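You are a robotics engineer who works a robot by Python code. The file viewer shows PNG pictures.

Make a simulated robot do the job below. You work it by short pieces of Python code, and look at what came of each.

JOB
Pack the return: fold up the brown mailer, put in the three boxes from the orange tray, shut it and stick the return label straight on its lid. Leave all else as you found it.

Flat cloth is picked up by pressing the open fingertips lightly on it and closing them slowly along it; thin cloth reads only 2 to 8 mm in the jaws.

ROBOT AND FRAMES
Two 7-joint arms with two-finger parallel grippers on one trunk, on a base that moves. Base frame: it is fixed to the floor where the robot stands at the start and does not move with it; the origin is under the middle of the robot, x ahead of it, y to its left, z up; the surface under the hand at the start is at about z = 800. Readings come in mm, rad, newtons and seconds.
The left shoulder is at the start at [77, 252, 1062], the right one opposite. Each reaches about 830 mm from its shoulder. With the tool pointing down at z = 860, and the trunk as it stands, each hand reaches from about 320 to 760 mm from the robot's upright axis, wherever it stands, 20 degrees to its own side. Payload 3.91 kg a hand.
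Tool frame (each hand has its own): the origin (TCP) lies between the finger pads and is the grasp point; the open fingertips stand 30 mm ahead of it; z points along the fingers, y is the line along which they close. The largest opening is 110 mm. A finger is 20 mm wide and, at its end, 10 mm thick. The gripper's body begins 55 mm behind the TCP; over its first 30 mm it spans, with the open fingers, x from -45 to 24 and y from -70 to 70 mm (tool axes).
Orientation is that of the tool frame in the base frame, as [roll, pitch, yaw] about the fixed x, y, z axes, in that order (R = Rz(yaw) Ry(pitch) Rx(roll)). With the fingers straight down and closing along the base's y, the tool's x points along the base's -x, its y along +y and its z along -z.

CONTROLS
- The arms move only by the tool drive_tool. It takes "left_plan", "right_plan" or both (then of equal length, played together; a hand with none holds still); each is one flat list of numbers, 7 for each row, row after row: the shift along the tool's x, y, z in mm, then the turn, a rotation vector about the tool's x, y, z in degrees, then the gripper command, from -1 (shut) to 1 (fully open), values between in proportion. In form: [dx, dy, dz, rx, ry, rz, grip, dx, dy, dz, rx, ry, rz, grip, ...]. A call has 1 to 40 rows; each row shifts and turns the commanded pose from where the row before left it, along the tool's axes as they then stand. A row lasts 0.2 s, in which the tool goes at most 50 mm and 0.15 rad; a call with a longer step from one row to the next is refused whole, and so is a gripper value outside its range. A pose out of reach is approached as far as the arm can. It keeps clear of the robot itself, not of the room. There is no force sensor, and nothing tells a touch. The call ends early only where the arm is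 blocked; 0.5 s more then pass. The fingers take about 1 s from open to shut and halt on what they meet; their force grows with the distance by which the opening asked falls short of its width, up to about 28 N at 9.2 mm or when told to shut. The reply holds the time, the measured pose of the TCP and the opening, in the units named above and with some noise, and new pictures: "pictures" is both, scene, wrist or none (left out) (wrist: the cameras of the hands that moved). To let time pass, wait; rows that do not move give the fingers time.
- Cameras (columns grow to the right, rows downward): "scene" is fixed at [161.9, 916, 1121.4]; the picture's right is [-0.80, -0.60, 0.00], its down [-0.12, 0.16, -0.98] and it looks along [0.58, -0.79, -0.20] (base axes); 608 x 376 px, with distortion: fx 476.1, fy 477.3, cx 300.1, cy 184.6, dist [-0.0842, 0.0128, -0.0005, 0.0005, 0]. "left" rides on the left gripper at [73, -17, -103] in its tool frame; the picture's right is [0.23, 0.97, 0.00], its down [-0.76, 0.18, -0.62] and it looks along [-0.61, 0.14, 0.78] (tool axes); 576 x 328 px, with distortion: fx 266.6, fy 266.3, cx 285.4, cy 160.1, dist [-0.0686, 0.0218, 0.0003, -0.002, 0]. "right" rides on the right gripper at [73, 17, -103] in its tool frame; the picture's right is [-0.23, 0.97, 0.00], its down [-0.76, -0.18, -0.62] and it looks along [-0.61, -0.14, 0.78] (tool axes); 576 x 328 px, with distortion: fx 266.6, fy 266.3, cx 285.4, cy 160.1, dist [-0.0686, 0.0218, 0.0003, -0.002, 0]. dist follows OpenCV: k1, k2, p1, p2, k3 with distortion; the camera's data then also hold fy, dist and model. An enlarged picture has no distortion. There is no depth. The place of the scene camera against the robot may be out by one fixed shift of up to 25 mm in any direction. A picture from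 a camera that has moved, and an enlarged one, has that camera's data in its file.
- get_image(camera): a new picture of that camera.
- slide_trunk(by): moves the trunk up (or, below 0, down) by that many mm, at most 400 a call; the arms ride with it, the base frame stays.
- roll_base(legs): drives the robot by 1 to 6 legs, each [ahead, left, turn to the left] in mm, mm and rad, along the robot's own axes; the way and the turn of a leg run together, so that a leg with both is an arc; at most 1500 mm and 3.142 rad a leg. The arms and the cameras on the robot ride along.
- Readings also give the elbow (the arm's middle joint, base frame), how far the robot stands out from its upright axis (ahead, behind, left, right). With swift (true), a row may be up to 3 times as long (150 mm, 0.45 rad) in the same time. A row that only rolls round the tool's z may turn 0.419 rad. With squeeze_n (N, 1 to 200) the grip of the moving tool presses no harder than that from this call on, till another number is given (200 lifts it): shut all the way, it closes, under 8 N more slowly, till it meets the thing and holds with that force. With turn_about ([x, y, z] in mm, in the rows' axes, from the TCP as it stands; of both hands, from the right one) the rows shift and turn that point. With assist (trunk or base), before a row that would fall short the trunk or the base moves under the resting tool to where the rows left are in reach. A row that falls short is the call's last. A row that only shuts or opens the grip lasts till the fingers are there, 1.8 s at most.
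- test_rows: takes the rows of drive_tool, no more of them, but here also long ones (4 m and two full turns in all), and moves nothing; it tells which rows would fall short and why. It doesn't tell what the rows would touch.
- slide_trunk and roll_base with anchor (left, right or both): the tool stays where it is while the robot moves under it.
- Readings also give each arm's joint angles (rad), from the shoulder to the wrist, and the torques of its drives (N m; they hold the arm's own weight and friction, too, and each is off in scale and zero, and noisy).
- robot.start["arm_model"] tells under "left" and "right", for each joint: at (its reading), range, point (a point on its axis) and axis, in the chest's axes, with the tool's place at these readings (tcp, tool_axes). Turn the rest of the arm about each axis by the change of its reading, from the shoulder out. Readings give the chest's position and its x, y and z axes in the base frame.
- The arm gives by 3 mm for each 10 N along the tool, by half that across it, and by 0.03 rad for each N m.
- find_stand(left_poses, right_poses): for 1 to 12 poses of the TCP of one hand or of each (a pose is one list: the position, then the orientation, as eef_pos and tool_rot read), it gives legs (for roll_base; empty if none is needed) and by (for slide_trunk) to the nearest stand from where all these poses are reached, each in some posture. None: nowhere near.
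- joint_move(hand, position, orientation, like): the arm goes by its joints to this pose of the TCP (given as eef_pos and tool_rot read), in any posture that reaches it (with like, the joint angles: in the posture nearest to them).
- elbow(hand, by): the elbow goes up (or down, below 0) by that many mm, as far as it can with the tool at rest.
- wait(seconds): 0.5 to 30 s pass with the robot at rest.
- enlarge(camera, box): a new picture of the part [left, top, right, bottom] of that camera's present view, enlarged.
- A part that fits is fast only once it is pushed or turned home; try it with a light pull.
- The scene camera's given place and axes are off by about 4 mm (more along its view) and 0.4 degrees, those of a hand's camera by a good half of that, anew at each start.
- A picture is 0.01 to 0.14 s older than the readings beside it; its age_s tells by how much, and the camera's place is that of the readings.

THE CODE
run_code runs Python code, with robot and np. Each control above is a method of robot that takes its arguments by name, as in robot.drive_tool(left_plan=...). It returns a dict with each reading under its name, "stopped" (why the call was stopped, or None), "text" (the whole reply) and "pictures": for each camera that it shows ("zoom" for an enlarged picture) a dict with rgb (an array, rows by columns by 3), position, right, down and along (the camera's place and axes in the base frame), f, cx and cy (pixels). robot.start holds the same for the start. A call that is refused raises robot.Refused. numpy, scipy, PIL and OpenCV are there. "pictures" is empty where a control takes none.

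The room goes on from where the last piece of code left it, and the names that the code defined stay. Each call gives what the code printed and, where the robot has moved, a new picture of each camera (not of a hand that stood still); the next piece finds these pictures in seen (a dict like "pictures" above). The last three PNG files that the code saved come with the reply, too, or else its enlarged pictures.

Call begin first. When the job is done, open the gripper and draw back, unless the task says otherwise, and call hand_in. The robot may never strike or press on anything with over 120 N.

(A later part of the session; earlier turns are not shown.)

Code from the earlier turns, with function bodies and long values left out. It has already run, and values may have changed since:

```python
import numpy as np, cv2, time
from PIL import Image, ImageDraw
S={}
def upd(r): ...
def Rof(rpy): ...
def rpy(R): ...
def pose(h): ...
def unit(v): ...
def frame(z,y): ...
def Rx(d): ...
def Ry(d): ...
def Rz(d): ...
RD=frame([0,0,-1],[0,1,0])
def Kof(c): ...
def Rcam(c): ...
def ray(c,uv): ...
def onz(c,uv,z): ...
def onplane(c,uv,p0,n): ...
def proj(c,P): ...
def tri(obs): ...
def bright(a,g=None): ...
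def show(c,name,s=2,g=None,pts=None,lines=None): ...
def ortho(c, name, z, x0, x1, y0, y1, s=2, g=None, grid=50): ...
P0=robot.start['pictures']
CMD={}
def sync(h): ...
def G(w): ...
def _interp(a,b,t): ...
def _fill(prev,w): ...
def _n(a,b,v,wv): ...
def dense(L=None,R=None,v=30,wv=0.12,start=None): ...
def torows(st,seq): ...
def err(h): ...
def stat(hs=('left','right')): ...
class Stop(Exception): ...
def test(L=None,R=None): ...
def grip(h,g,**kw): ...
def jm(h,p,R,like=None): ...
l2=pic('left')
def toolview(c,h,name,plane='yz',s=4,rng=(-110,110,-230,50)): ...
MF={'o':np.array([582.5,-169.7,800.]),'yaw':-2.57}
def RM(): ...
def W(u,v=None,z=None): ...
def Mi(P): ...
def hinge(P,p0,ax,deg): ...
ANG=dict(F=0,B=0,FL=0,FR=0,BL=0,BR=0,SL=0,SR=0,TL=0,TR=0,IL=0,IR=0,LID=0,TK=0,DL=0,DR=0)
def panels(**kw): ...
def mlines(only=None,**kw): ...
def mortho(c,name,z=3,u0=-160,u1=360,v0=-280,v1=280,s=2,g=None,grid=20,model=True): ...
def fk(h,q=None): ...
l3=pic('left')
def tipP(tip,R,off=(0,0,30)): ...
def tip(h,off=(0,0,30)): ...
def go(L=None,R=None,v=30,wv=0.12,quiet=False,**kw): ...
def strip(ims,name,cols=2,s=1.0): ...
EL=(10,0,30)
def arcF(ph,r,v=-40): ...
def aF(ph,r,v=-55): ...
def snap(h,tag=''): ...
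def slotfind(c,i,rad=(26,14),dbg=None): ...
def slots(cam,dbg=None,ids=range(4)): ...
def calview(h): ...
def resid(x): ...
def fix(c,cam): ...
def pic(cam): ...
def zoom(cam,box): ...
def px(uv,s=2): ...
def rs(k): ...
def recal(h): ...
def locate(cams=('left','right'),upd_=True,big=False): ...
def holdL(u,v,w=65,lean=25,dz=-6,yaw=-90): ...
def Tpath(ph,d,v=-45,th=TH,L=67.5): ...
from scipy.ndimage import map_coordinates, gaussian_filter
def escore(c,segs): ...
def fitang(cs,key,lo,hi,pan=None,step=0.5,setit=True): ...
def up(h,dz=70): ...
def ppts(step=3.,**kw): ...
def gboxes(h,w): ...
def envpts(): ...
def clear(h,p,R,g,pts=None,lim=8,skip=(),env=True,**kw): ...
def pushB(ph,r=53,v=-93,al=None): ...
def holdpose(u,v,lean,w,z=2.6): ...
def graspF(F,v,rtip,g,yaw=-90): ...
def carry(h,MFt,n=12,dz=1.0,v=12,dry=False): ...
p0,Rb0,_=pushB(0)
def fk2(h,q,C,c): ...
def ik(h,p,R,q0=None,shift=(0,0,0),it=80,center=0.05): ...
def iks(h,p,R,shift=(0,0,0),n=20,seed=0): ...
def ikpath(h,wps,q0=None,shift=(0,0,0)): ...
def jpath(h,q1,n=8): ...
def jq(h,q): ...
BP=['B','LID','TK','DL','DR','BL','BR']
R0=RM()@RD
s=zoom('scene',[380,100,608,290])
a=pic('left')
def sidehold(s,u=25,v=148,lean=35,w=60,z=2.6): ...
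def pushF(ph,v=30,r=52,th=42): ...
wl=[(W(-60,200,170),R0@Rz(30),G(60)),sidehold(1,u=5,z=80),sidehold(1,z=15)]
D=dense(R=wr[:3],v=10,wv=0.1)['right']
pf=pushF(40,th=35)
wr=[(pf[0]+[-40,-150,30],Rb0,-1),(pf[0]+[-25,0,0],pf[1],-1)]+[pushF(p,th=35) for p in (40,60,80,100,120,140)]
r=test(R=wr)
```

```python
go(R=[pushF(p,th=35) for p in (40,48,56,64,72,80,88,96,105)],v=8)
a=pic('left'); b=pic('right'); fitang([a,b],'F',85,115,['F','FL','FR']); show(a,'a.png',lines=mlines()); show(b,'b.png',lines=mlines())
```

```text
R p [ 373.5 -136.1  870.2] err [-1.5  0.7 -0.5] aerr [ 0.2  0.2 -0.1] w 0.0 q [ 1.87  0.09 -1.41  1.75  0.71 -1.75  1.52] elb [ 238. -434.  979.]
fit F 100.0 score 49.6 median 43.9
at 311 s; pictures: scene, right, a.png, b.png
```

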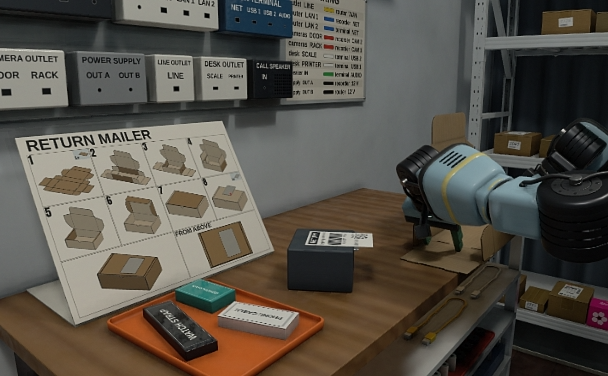

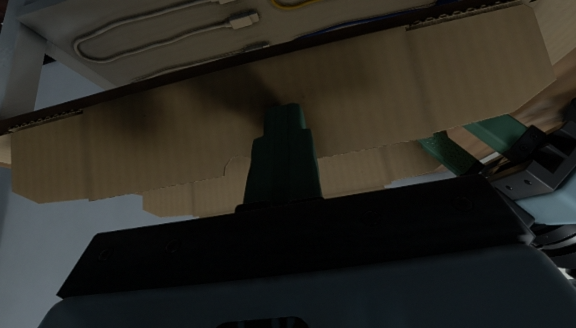

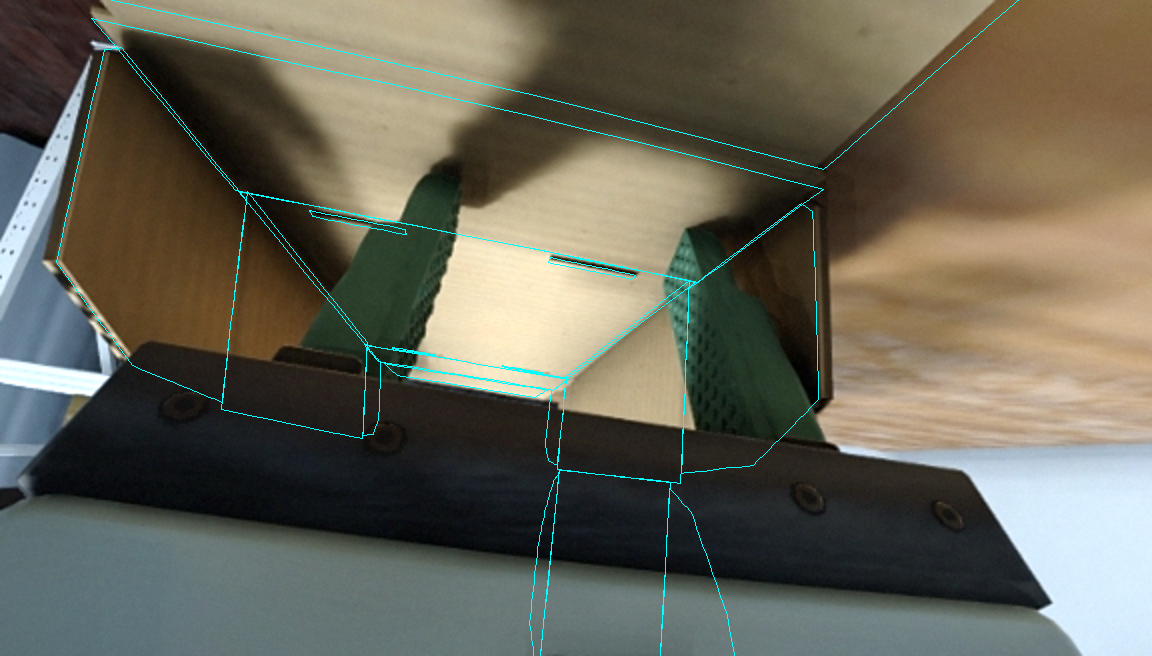

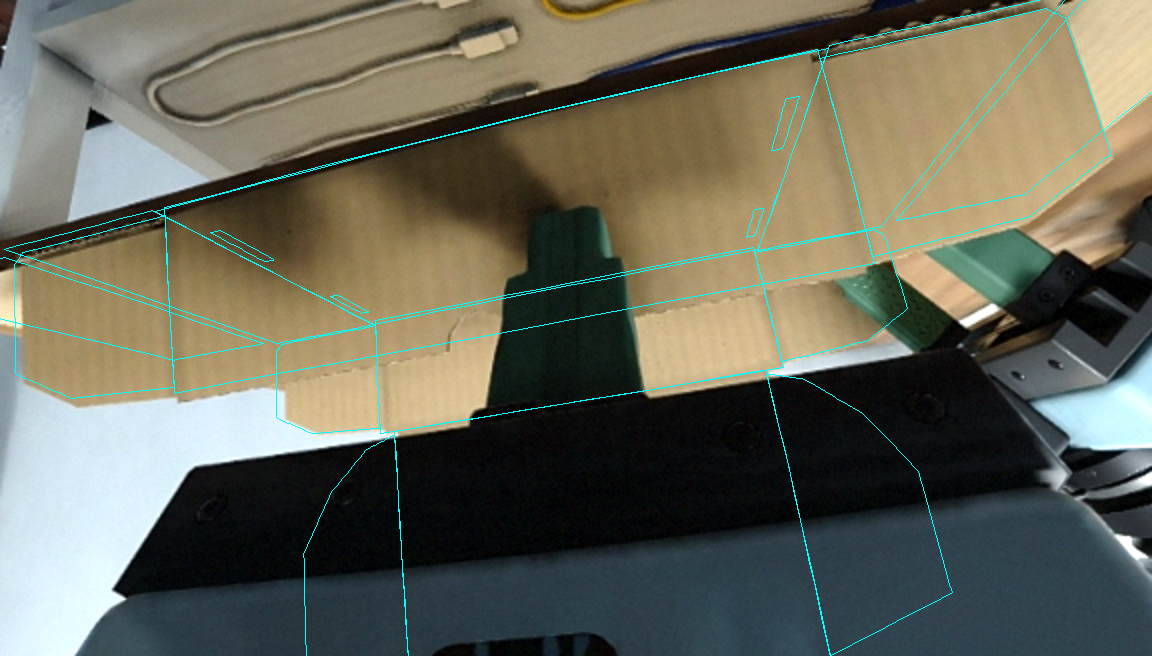

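```python
FP=['F','FL','FR']
go(R=[pushF(p,th=35) for p in (112,119,126,132,137,141)],v=8)
a=pic('left'); b=pic('right'); fitang([a,b],'F',120,150,FP); show(a,'a.png',lines=mlines())
go(R=[pushF(p,th=35) for p in (130,118,105,92,80,70)],v=10)
a=pic('left'); b=pic('right'); s=zoom('scene',[400,160,560,290]); fitang([a,b,s],'F',75,110,FP); show(a,'b.png',lines=mlines()); show(s,'c.png',lines=mlines())
```

```text
R p [ 400.4 -137.8  857.4] err [-1.9  0.6  3.5] aerr [ 0.2 -0.1 -0.2] w 0.0 q [ 1.87  0.09 -1.43  1.65  0.7  -1.66  1.47] elb [ 236. -432.  979.]
fit F 127.5 score 48.5 median 33.8
R p [ 343.4 -134.2  867.9] err [-0.4  0.8 -0.7] aerr [ 0.2 -0.  -0.2] w 0.0 q [ 1.86  0.09 -1.43  1.84  0.71 -1.8   1.59] elb [ 236. -435.  972.]
fit F 88.0 score 81.2 median 73.8
at 315 s; pictures: scene, right, a.png, b.png, c.png
```

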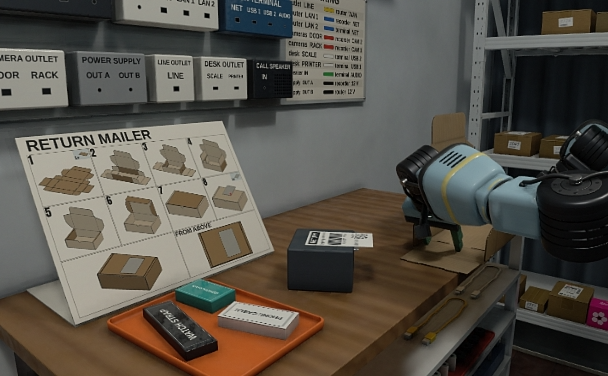

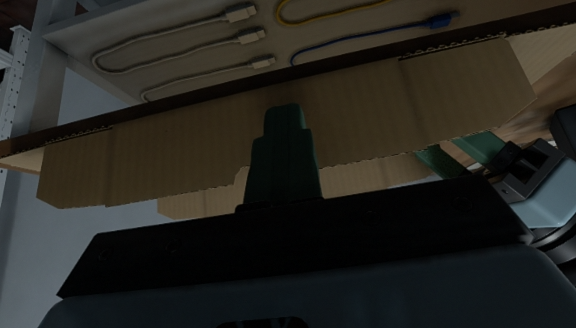

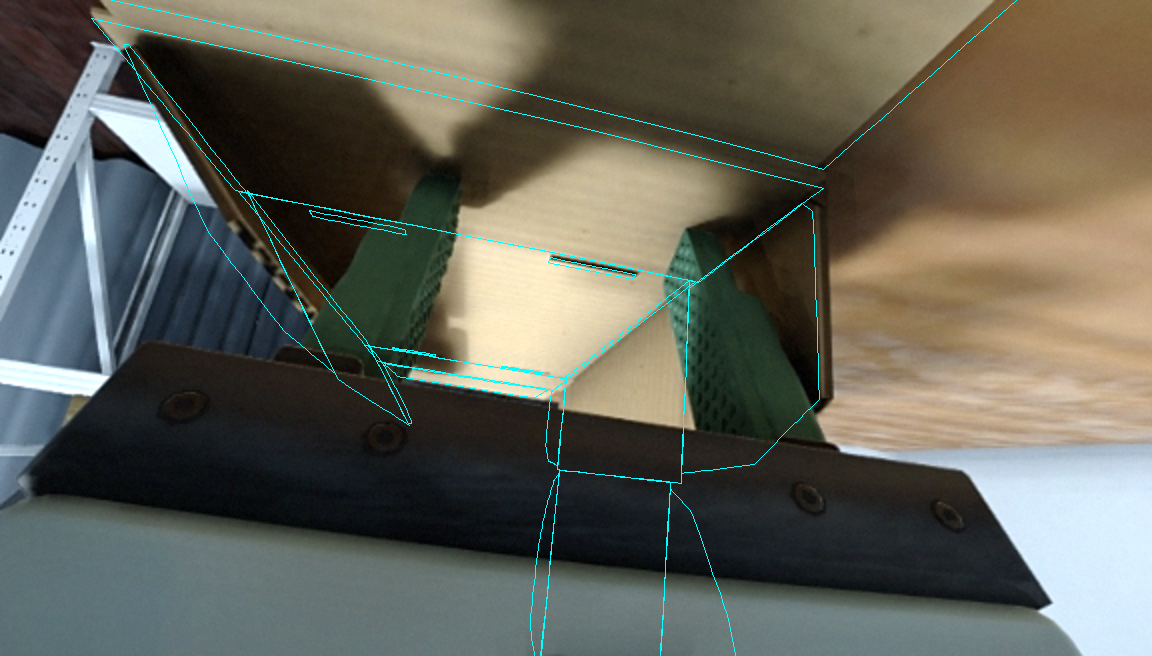

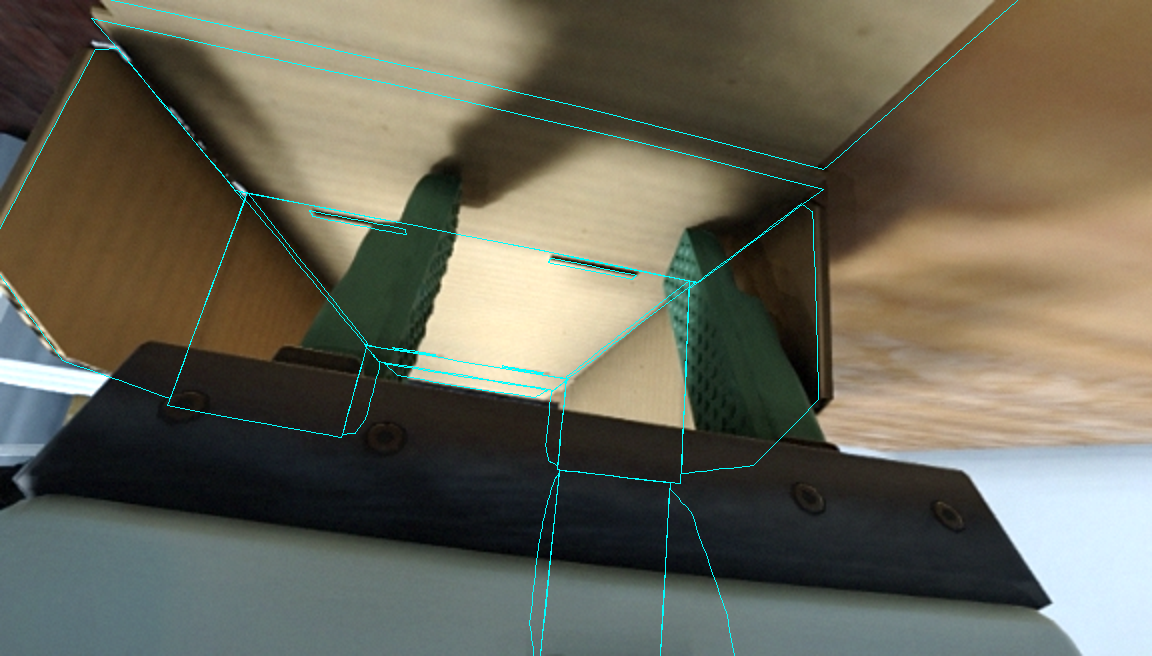

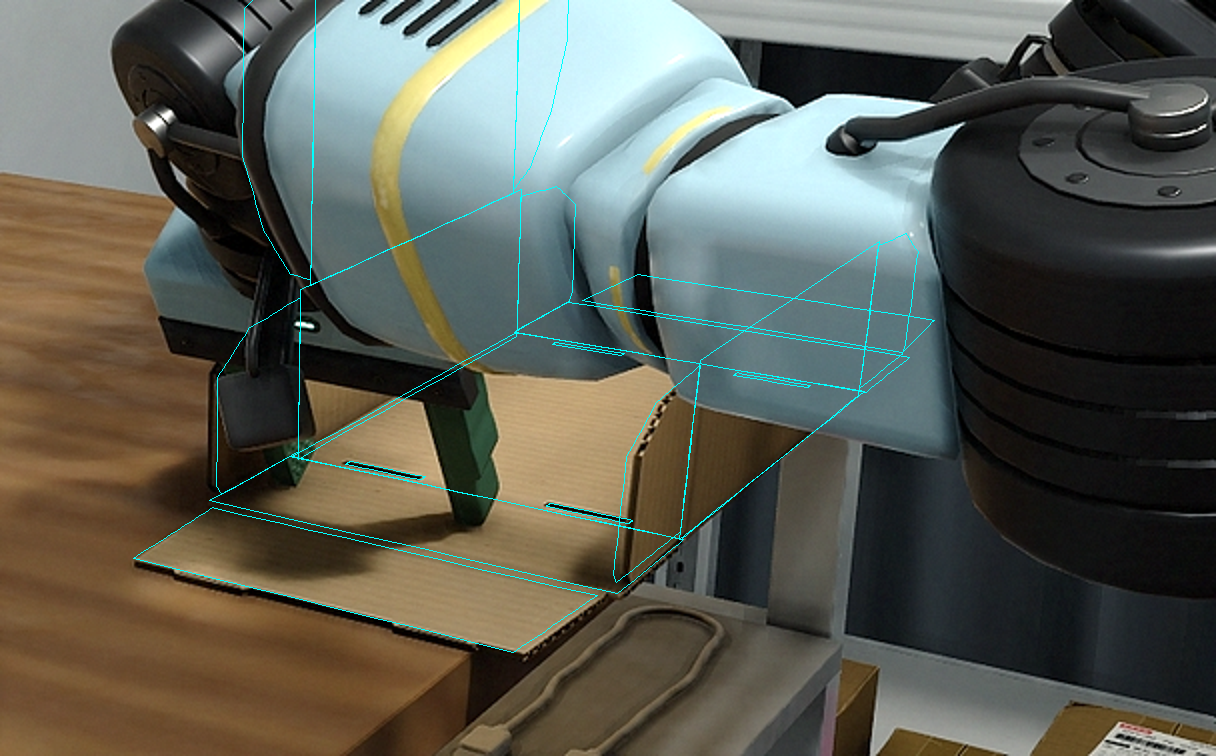

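```python
go(R=[pushF(p,th=35) for p in (85,100,112,122,131,138,143,146)],v=10)
go(R=[pushF(p,th=35) for p in (135,120,105,92,80,70)],v=10)
a=pic('left'); b=pic('right'); s=zoom('scene',[400,160,560,290]); fitang([a],'F',75,110,FP); fitang([s],'F',75,110,FP,setit=False); show(a,'b.png',lines=mlines())
```

```text
R p [ 419.6 -139.3  861.6] err [-1.9  0.2 -0.2] aerr [ 0.   0.2 -0.3] w 0.0 q [ 1.88  0.08 -1.42  1.58  0.72 -1.63  1.42] elb [ 239. -432.  985.]
R p [ 343.8 -134.9  868.6] err [-0.   0.1  0. ] aerr [ 0.2 -0.  -0.2] w 0.0 q [ 1.86  0.09 -1.43  1.84  0.71 -1.81  1.59] elb [ 233. -435.  974.]
fit F 90.5 score 15.4 median 13.5
fit F 108.5 score 22.8 median 21.2
at 321 s; pictures: scene, b.png
```

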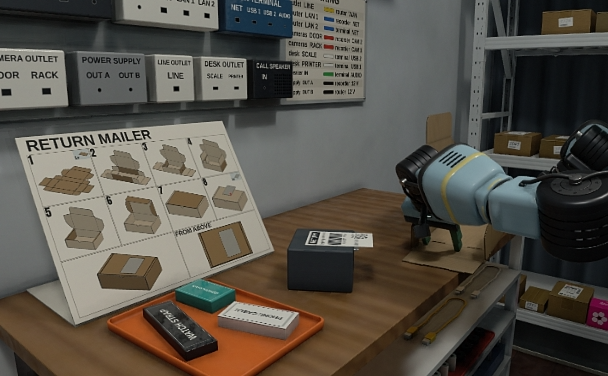

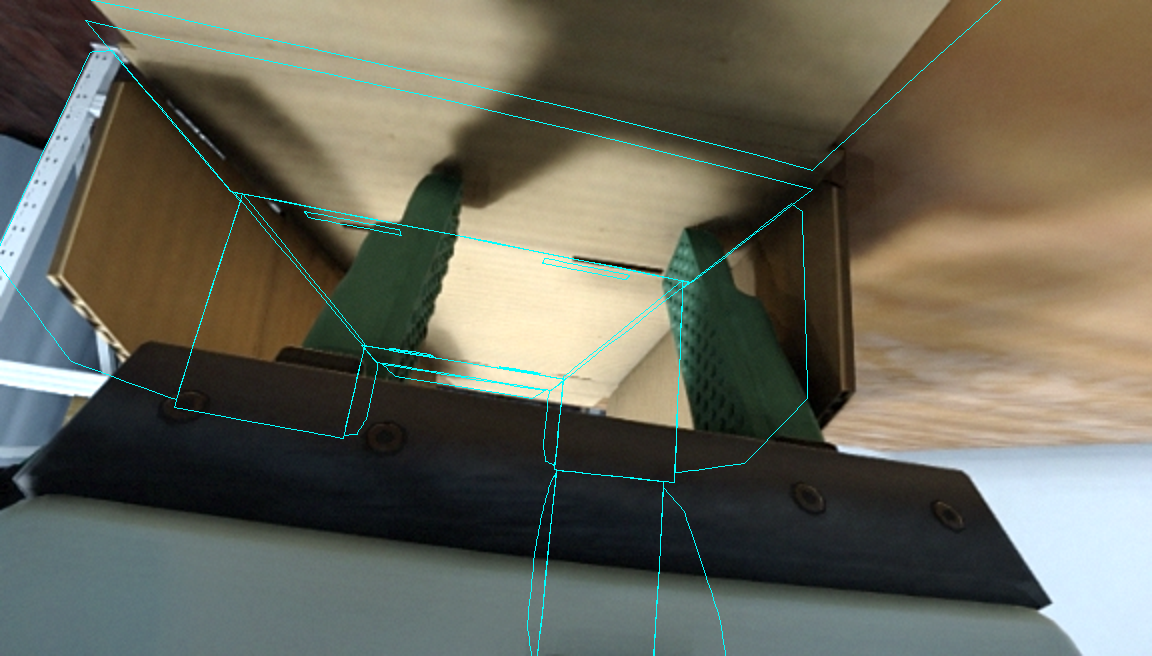

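```python
go(R=[(CMD['right'][0]+[-25,-30,0],None,None),([330,-330,930],Rz(15)@Ry(-30)@RD,1)],v=25)
go(L=[sidehold(1,z=20),sidehold(1,u=5,z=80),(W(-60,200,170),R0@Rz(30),G(60)),(W(-115,70,175),R0,1)],v=25)
a=pic('left'); mortho(a,'a.png',z=2.6,u0=-120,u1=120,s=2); s=zoom('scene',[380,100,608,290]); show(s,'b.png',lines=mlines())
```

```text
R p [ 328.7 -329.6  929.7] err [-1.3  0.4 -0.3] aerr [ 0.2 -0.1  0.1] w 110.1 q [ 1.95  0.79 -1.26  2.24  1.12 -1.55  1.08] elb [ 153. -644. 1028.]
L p [347.6 -95.  975.6] err [-1.9  0.3  0.6] aerr [ 0.1 -0.2  0.1] w 109.8 q [ 2.27  0.46 -1.44  1.73  1.72 -1.74  1.3 ] elb [ 249.  190. 1111.]
at 328 s; pictures: scene, right, left, a.png, b.png
```

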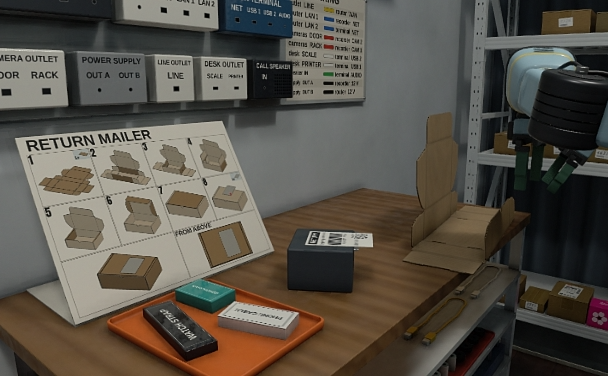

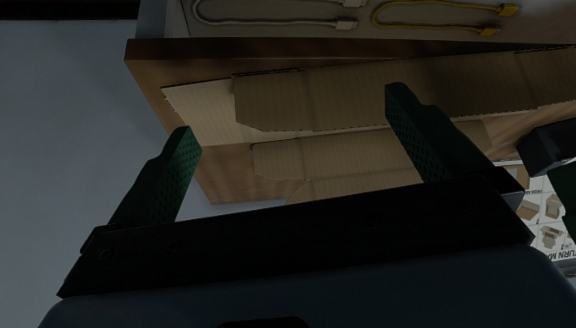

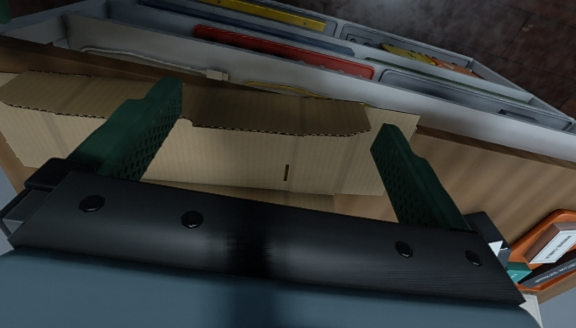

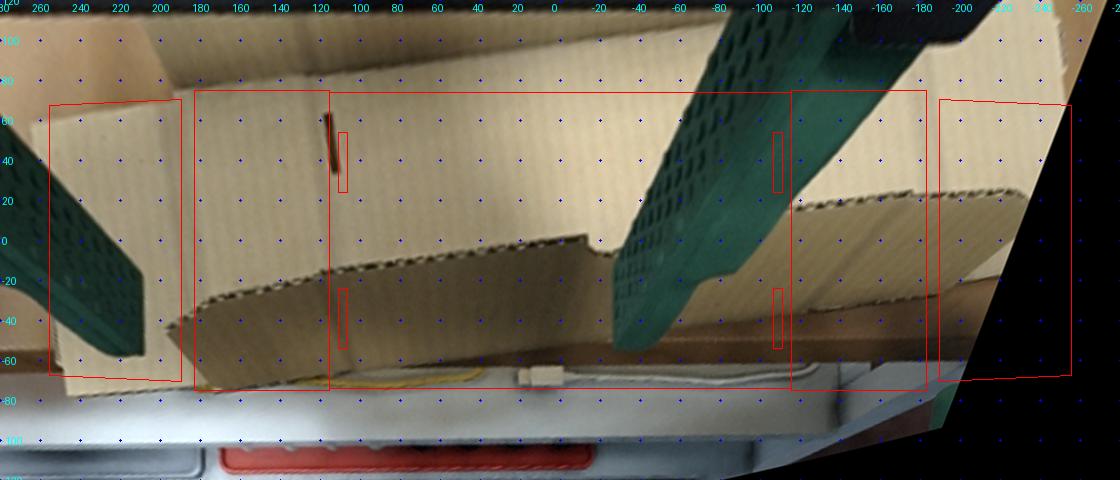

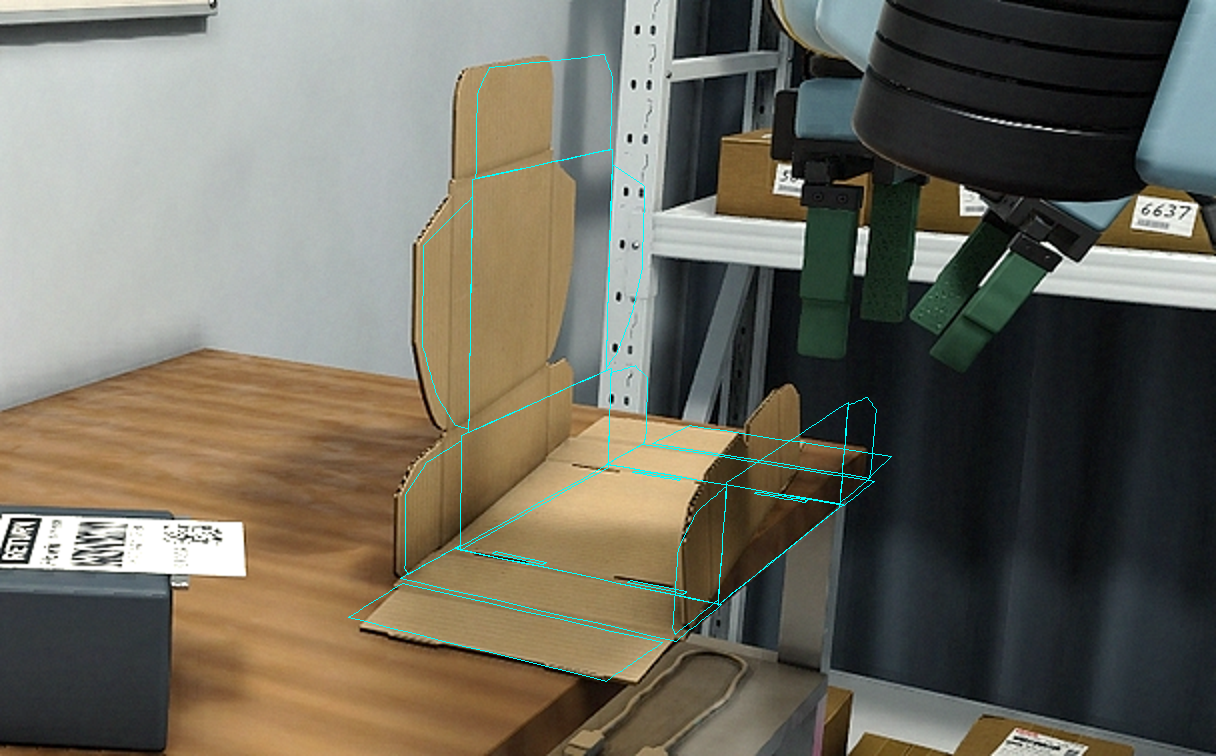

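```python
lib5=r'''
from scipy.optimize import minimize
def pic(cam):
    c=fix(robot.get_image(camera=cam)['pictures'][cam],cam); c['hands']={h:(pose(h),S[h+'_width']) for h in('left','right')}; c['fk']={h:fk(h)[0] for h in('left','right')}; return c
def zoom(cam,box):
    c=fix(robot.enlarge(camera=cam,box=[int(b) for b in box])['pictures']['zoom'],cam); c['hands']={h:(pose(h),S[h+'_width']) for h in('left','right')}; c['fk']={h:fk(h)[0] for h in('left','right')}; return c
def pnormal(k,p):
    n=np.cross(p[1]-p[0],p[2]-p[0]) if k in('base','F','B','LID') else sum(np.cross(p[i]-p[0],p[i+1]-p[0]) for i in range(1,len(p)-1))
    return unit(n)
_fl=None
def inner_normals(Pn):
    global _fl
    if _fl is None:
        z={k:0 for k in ANG}; _fl={k:np.sign(pnormal(k,p)[2]) for k,p in panels(**z).items()}
    return {k:pnormal(k,p)*_fl[k] for k,p in Pn.items()}
def samples(c,Pn,only=None,idx=None):
    N=inner_normals(Pn); cam=Mi(c['position']); P=[];T=[];K=[]
    for k,p in Pn.items():
        if only and k not in only: continue
        if (cam-p[0])@N[k]<0:
            if k.startswith('slot'): p=p*np.nan
            else: p=p-2.6*N[k]
        for i in range(len(p)):
            n=NS[k][i]; a,b=p[i],p[(i+1)%len(p)]; t=(np.arange(n)[:,None]+.5)/n
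            P.append(a+(b-a)*t); T.append(np.tile((b-a)/(np.linalg.norm(b-a)+1e-9),(n,1))); K+=[k]*n
    return np.vstack(P),np.vstack(T),np.array(K)
NS={k:[max(1,int(np.linalg.norm(p[i]-p[(i+1)%len(p)])/4)) for i in range(len(p))] for k,p in panels().items()}
def visible(c,Pn,P,K):
    cam=Mi(c['position']); vis=np.isfinite(P).all(1); P=np.nan_to_num(P); D=P-cam; L=np.linalg.norm(D,axis=1); N=inner_normals(Pn)
    for k,p in Pn.items():
        if k.startswith('slot'): continue
        n=N[k]; t=((p[0]-1.3*n-cam)@n)/(D@n+1e-12); X=cam+D*t[:,None]
        e1=unit(p[1]-p[0]); e2=np.cross(n,e1); q=np.c_[(p-p[0])@e1,(p-p[0])@e2]; x=np.c_[(X-p[0])@e1,(X-p[0])@e2]
        ins=np.zeros(len(P),bool)
        for i in range(len(q)):
            a,b=q[i],q[(i+1)%len(q)]
            ins^=((a[1]>x[:,1])!=(b[1]>x[:,1]))&(x[:,0]<(b[0]-a[0])*(x[:,1]-a[1])/(b[1]-a[1]+1e-12)+a[0])
        vis&=~(ins&(t>0)&((1-t)*L>4)&(K!=k))
    Pw=W(P); cw=np.array(c['position'])
    for h,((p,R),w) in c.get('hands',{}).items():
        o=(cw-p)@R; d=(Pw-cw)@R
        for n,b in gboxes(h,w).items():
            if n in('cam','brk') and c['cam']==h: continue
            b=np.array(b,float)+[-1.5,1.5]; t0=(b[:,0]-o)/(d+1e-12); t1=(b[:,1]-o)/(d+1e-12)
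            lo=np.minimum(t0,t1).max(1); hi=np.maximum(t0,t1).min(1); vis&=~((lo<hi)&(hi>0)&(lo<1))
        F=c['fk'][h]
        if c['cam']!=h:
            for X in list(np.linspace(F[5],F[3],8))+list(np.linspace(F[3],F[1],6)):
                d=Pw-cw; t=np.clip(((X-cw)@d.T)/(d*d).sum(1),0,1); vis&=np.linalg.norm(cw+d*t[:,None]-X,axis=1)>68
    uv=proj(c,Pw); H,Wd=c['rgb'].shape[:2]
    with np.errstate(invalid='ignore'): vis&=(uv[:,0]>2)&(uv[:,0]<Wd-3)&(uv[:,1]>2)&(uv[:,1]<H-3)
    return vis
def grads(c,sg):
    if ('g',sg) not in c:
        g=np.log(c['rgb'].astype(float).mean(2)+10); g2=np.log(c['rgb'][...,2]+10.)-np.log(c['rgb'][...,0]+10.)
        c[('g',sg)]=[(gaussian_filter(x,sg,order=(0,1))*sg,gaussian_filter(x,sg,order=(1,0))*sg) for x in(g,g2)]
    return c[('g',sg)]
def score(c,Pn,vis,sg,only):
    P,T,K=samples(c,Pn,only); P=W(P[vis]); T=T[vis]@RM().T
    if not len(P): return 0.
    q=proj(c,np.nan_to_num(P)); t=proj(c,np.nan_to_num(P+T))-q; ok=np.isfinite(q).all(1)&np.isfinite(t).all(1); q=q[ok];t=t[ok]
    ln=np.linalg.norm(t,axis=1)+1e-9; t=t/ln[:,None]; val=0
    for gx,gy in grads(c,sg): val=val+np.abs(map_coordinates(gx,q[:,::-1].T,order=1)*-t[:,1]+map_coordinates(gy,q[:,::-1].T,order=1)*t[:,0])
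    return float((np.tanh(val/0.12)*np.sqrt(np.minimum(ln,3))).sum())
def fit(cs,keys=(),posefit=True,only=None,sgs=(5,2.5,1.2),quiet=False):
    o0=MF['o'].copy();y0=MF['yaw'];a0={k:ANG[k] for k in keys}; n0=3 if posefit else 0
    def setx(x):
        if posefit: MF['o']=o0+[x[0],x[1],0]; MF['yaw']=y0+x[2]*0.4
        for i,k in enumerate(keys): ANG[k]=a0[k]+x[n0+i]*(0.4 if k in('B','LID') else 1)
    x=np.zeros(n0+len(keys))
    for sg in sgs:
        Pn=panels(); V=[]
        for c in cs:
            P,T,K=samples(c,Pn,only); V.append(visible(c,Pn,P,K))
        def f(x):
            setx(x); Pn=panels(); return -sum(score(c,Pn,v,sg,only) for c,v in zip(cs,V))
        best=f(x); st=sg*0.8
        while st>0.2*sg/1.2:
            imp=False
            for i in range(len(x)):
                for s_ in(1,-1):
                    while True:
                        y=x.copy(); y[i]+=s_*st; v=f(y)
                        if v<best-1e-6: best=v;x=y;imp=True
                        else: break
            if not imp: st/=2
        setx(x)
    if not quiet: print('fit o',np.round(MF['o'][:2],1),'yaw',round(MF['yaw'],2),'moved',np.round((MF['o']-o0)[:2],1),round(MF['yaw']-y0,2),{k:round(ANG[k],1) for k in keys},'score',round(-best),'n',[int(v.sum()) for v in V])
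def scan(cs,key,lo,hi,only=None,step=1.,sg=1.5):
    only=only or [key]; A=np.arange(lo,hi+.01,step); sc=[]
    for a in A:
        Pn=panels(**{key:a}); t=0
        for c in cs:
            P,T,K=samples(c,Pn,only); t+=score(c,Pn,visible(c,Pn,P,K),sg,only)
        sc.append(t)
    sc=np.array(sc); ANG[key]=float(A[sc.argmax()]); print('scan',key,ANG[key],round(sc.max(),1),'med',round(np.median(sc),1)); return ANG[key]
def ov(c,name,s=2,g=None):
    Pn=panels(); P,T,K=samples(c,Pn); v=visible(c,Pn,P,K)
    im=Image.fromarray(bright(c['rgb'],g)); im=im.resize((int(im.width*s),int(im.height*s)),Image.BICUBIC); d=ImageDraw.Draw(im)
    for u,w in (proj(c,W(P[v]))+.5)*s-.5: d.ellipse([u-1,w-1,u+1,w+1],fill=(0,255,255))
    im.save(name); return im
def ovs(cs,name,s=1.5,cols=2):
    ims=[ov(c,name,s) for c in cs]; w=max(i.width for i in ims); h=max(i.height for i in ims); cols=min(cols,len(ims))
    o=Image.new('RGB',(w*cols,h*((len(ims)+cols-1)//cols)))
    for i,m in enumerate(ims): o.paste(m,((i%cols)*w,(i//cols)*h))
    o.save(name)
'''
open('lib5.py','w').write(lib5); exec(lib5)
MF['o']=W(22,2,0); MF['yaw']+=6.5; ANG['F']=88
a=pic('left'); b=pic('right'); s=zoom('scene',[380,100,608,290])
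t0=time.time(); fit([a,b,s],['F','B']); print(time.time()-t0)
ov(a,'a.png');ov(b,'b.png');ov(s,'c.png')
```

```text
fit o [ 483.4 -172.8] yaw 4.42 moved [ 1.  -1.8] 1.2 {'F': np.float64(98.7), 'B': np.float64(87.7)} score 1310 n [521, 634, 1573]
8.947386026382446
at 328 s; pictures: a.png, b.png, c.png
```

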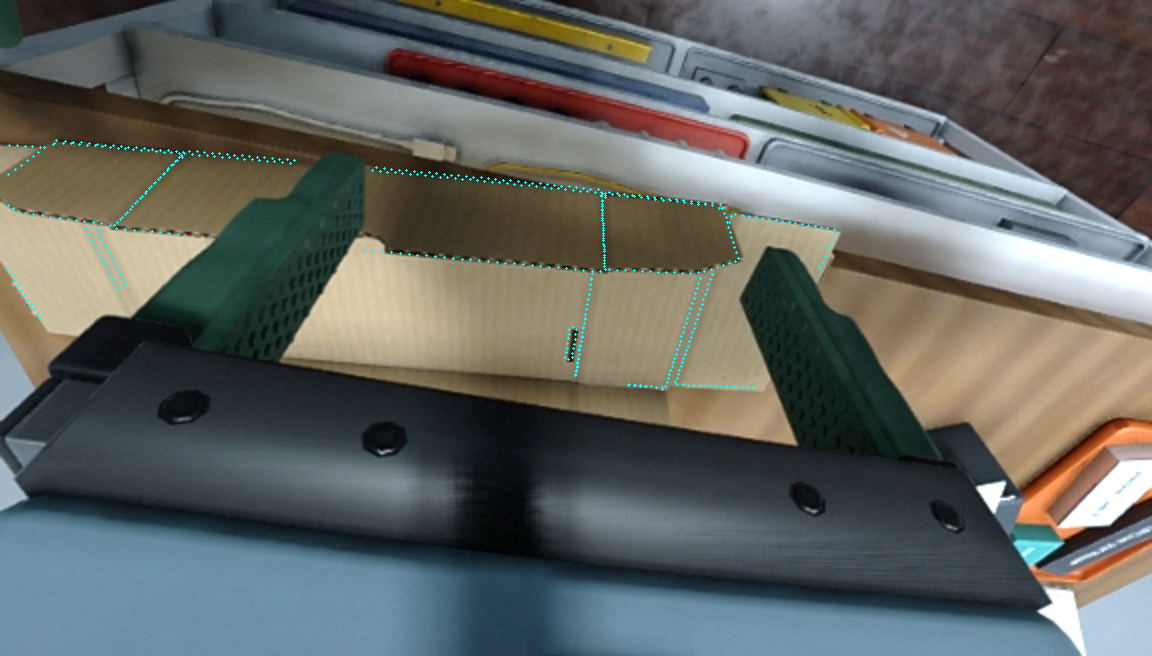

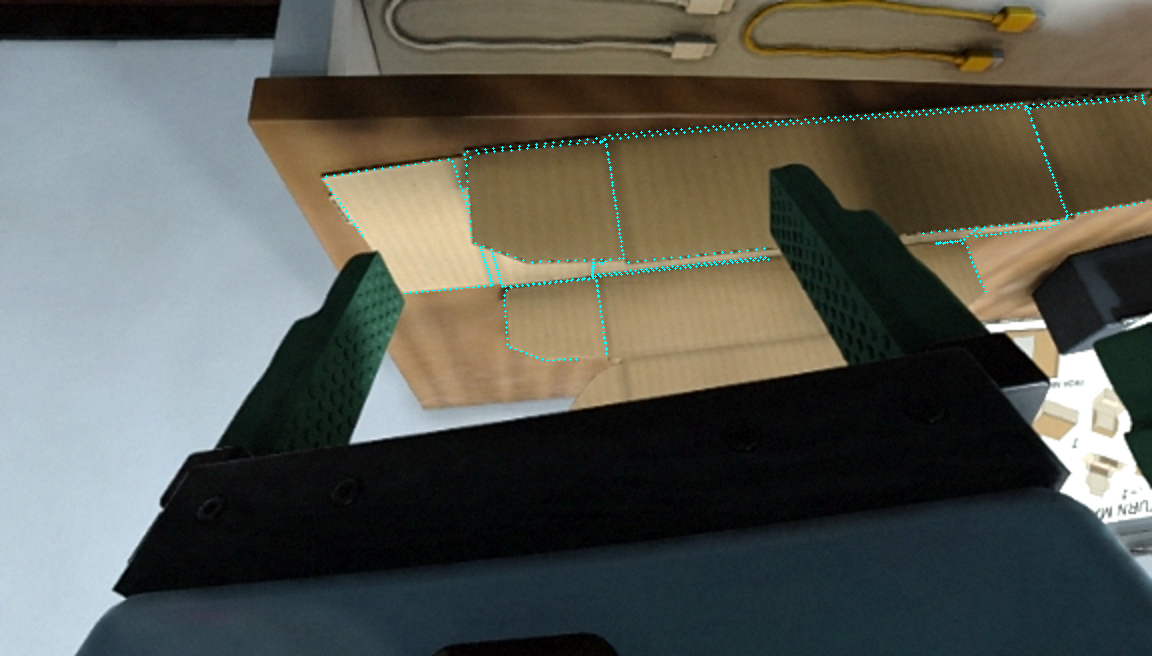

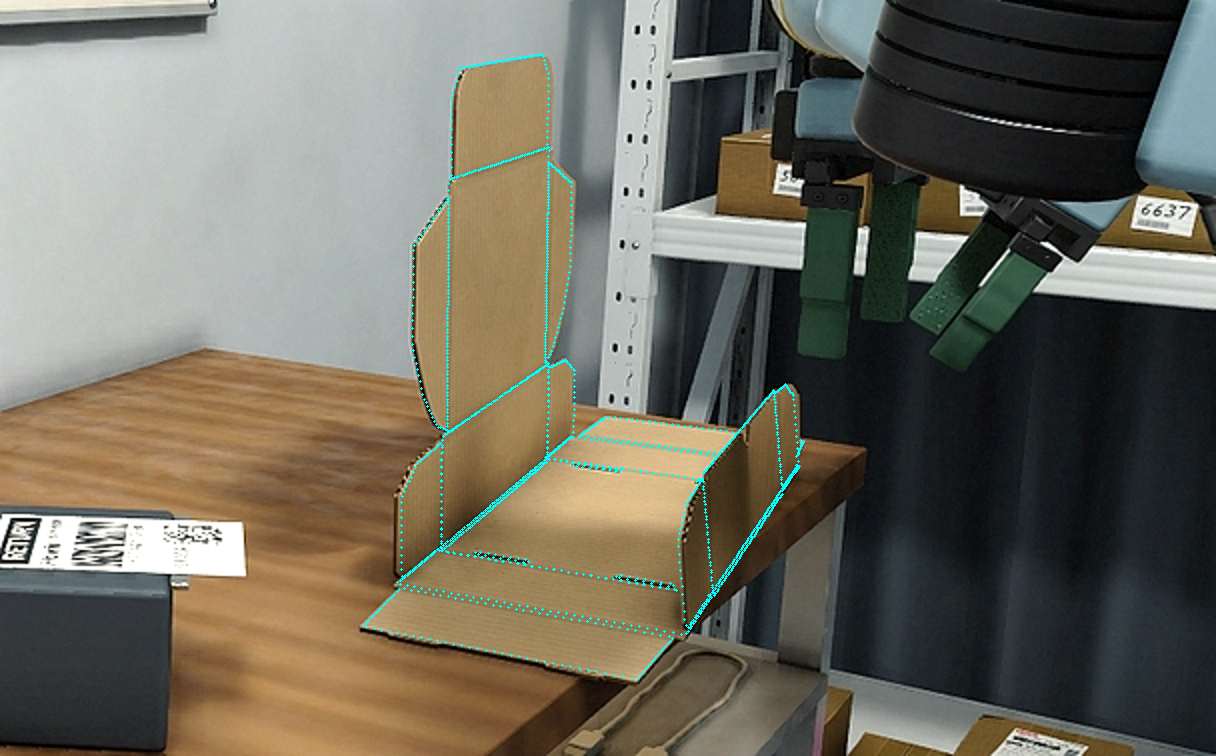

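```python
def chk(h,wps,lim=5,skip=(),v=10,**kw):
    D=dense(**{h[0].upper():wps},v=v,wv=0.08)[h]; pts=ppts(**kw); out={}
    for w in D:
        for n,k,d in clear(h,*w,pts=pts,lim=lim,skip=skip): out[(n,k)]=min(d,out.get((n,k),99))
    print('chk',h,out); return out
def reach(L=None,R=None):
    D=dense(L,R,1e4,0.6); n=len(next(iter(D.values())))
    if n>40:
        ii=np.unique(np.linspace(0,n-1,40).round().astype(int)); D={h:[D[h][i] for i in ii] for h in D}
    r=robot.test_rows(**{h+'_plan':torows(CMD[h],D[h]) for h in D}); ok='every row' in r['text']
    if not ok: print(r['text'])
    return ok
F=ANG['F']; wl=[graspF(F,45,110,G(24)),graspF(F,45,30,G(24))]
chk('left',wl); assert reach(L=wl)
go(L=wl[:1],quiet=True); go(L=wl[1:],v=15,quiet=True); grip('left',-1)
MF2=dict(o=np.array([460,-175,800.]),yaw=-2.57); carry('left',MF2,n=4)
wr=[(W(-40,-230,150),RM()@Rx(20)@Rz(70)@RD,G(60)),sidehold(-1,u=10,z=80),sidehold(-1,u=15,z=15)]
chk('right',wr); assert reach(R=wr)
go(R=wr,v=25); go(R=[sidehold(-1,u=15,z=-5)],v=10)
```

```text
chk left {}
L p [ 415.5 -132.4  861.3] err [0.3 0.6 0.7] aerr [-0.1  0.1  0.4] w 2.8 q [ 2.06  0.24 -1.47  1.26  1.61 -1.69 -0.42] elb [ 268.  125. 1034.]
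L p [ 396.6 -127.2  861. ] err [-0.6 -0.1  0.4] aerr [-0.1 -0.2  0.3] w 2.8 q [ 2.05  0.29 -1.47  1.37  1.61 -1.7  -0.48] elb [ 266.  137. 1033.]
chk right {}
R p [ 468.8 -329.8  844.6] err [ 0.9  2.7 -0.7] aerr [0.1 0.1 0.2] w 60.0 q [ 1.79  0.55 -1.14  1.24  1.72 -1.35 -0.99] elb [ 191. -579.  970.]
R p [ 468.  -331.3  832.9] err [0.1 1.2 7.6] aerr [ 0.6 -0.1  0.3] w 60.1 q [ 1.77  0.55 -1.13  1.23  1.71 -1.34 -1.01] elb [ 191. -578.  963.]
at 340 s; pictures: scene, right, left
```

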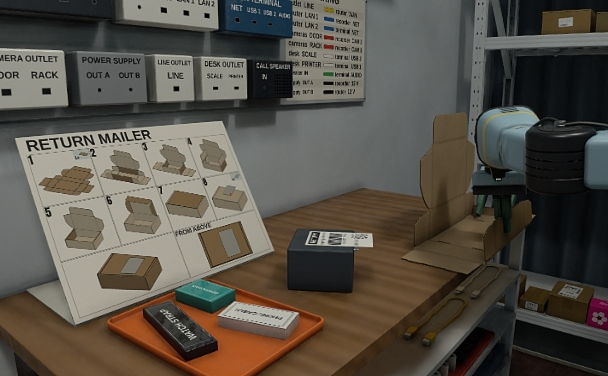

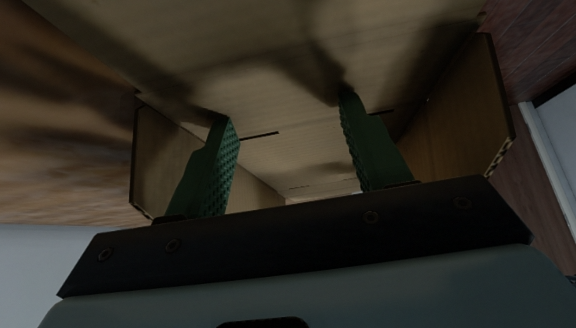

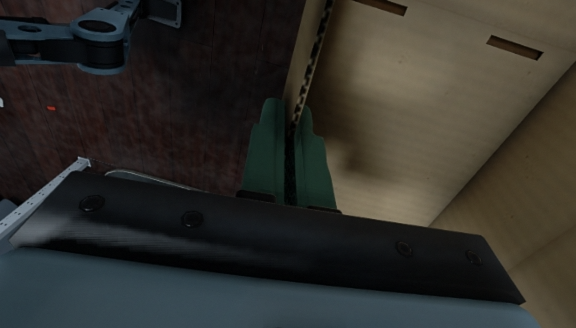

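```python
def unbend(to,back):
    F=ANG['F']
    go(L=[graspF(f,45,30,-1) for f in np.linspace(F,to,6)[1:]],v=8,quiet=True)
    go(L=[graspF(f,45,30,-1) for f in np.linspace(to,back,4)[1:]],v=8,quiet=True)
    grip('left',G(30),quiet=True); ANG['F']=back
    s=zoom('scene',[400,150,560,290]); a=pic('left'); b=pic('right'); fit([s,a,b],['F'],sgs=(3,1.2)); return s
s=unbend(70,92); ov(s,'a.png')
```

```text
fit o [ 459.5 -171.2] yaw -2.33 moved [-0.5  3.8] 0.24 {'F': np.float64(92.2)} score 1112 n [1240, 287, 339]
at 344 s; pictures: scene, left, a.png
```

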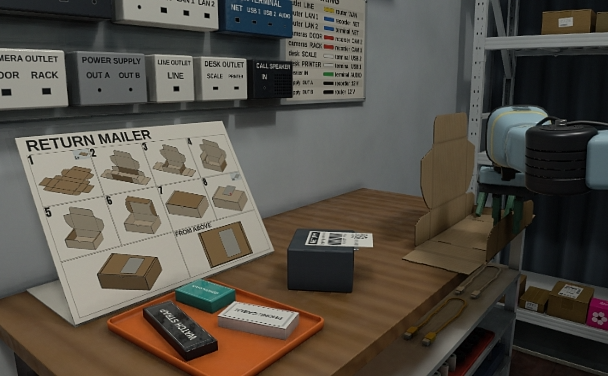

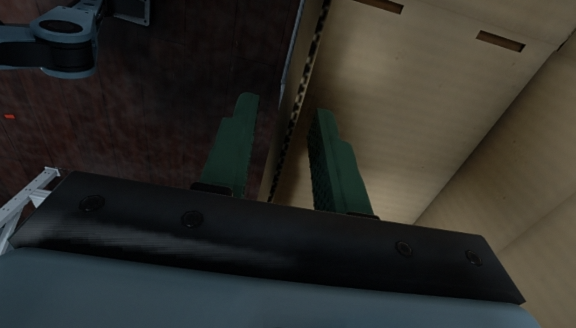

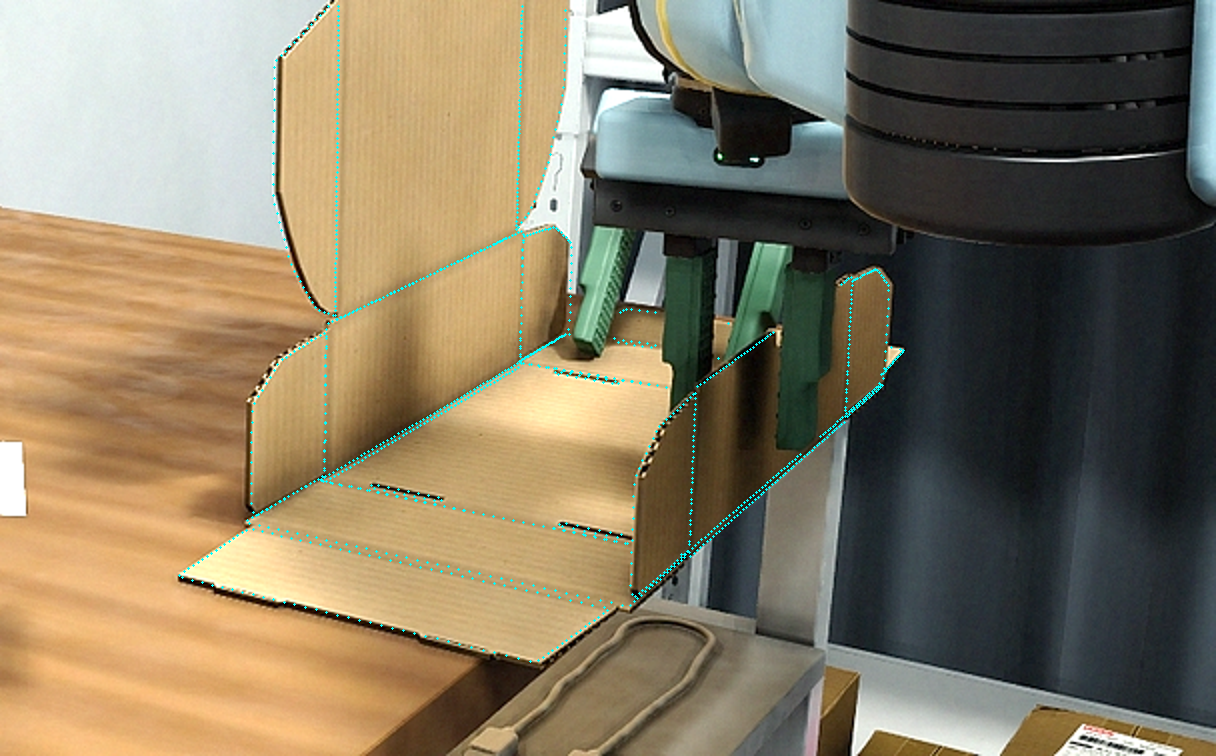

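```python
go(L=[graspF(92,45,30,G(30))],quiet=True); grip('left',-1,quiet=True)
s=unbend(66,89); ov(s,'a.png')
```

```text
fit o [ 459.9 -173.1] yaw -2.33 moved [ 0.4 -1.9] 0.0 {'F': np.float64(89.1)} score 1030 n [1204, 276, 335]
at 349 s; pictures: scene, left, a.png
```

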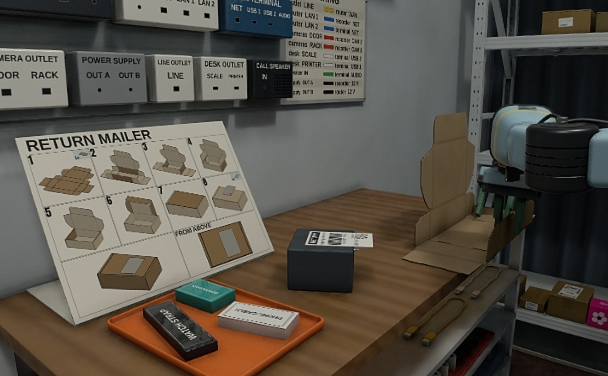

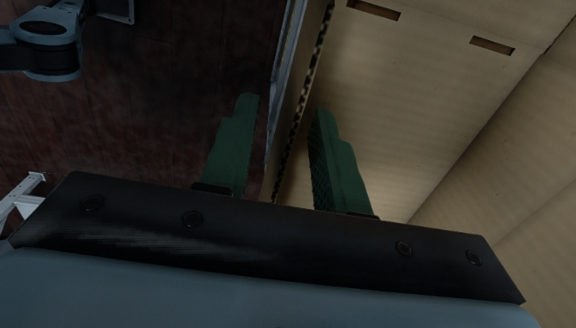

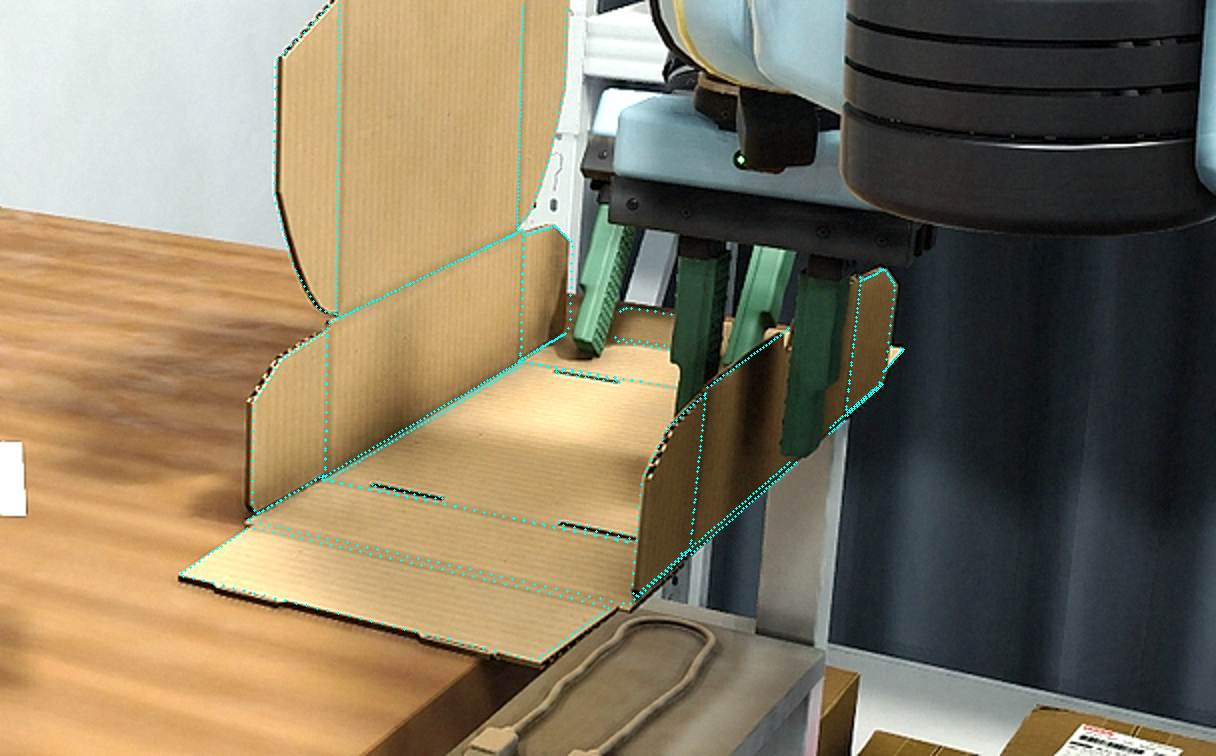

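```python
lA=fix(P0['left'],'left'); lB=fix(l2,'left'); lC=fix(l3,'left')
show(lA,'a.png',s=2); sL=zoom('scene',[280,215,385,300]); show(sL,'b.png',s=2); show(lB,'c.png',s=2)
```

```text
at 349 s; pictures: a.png, b.png, c.png
```

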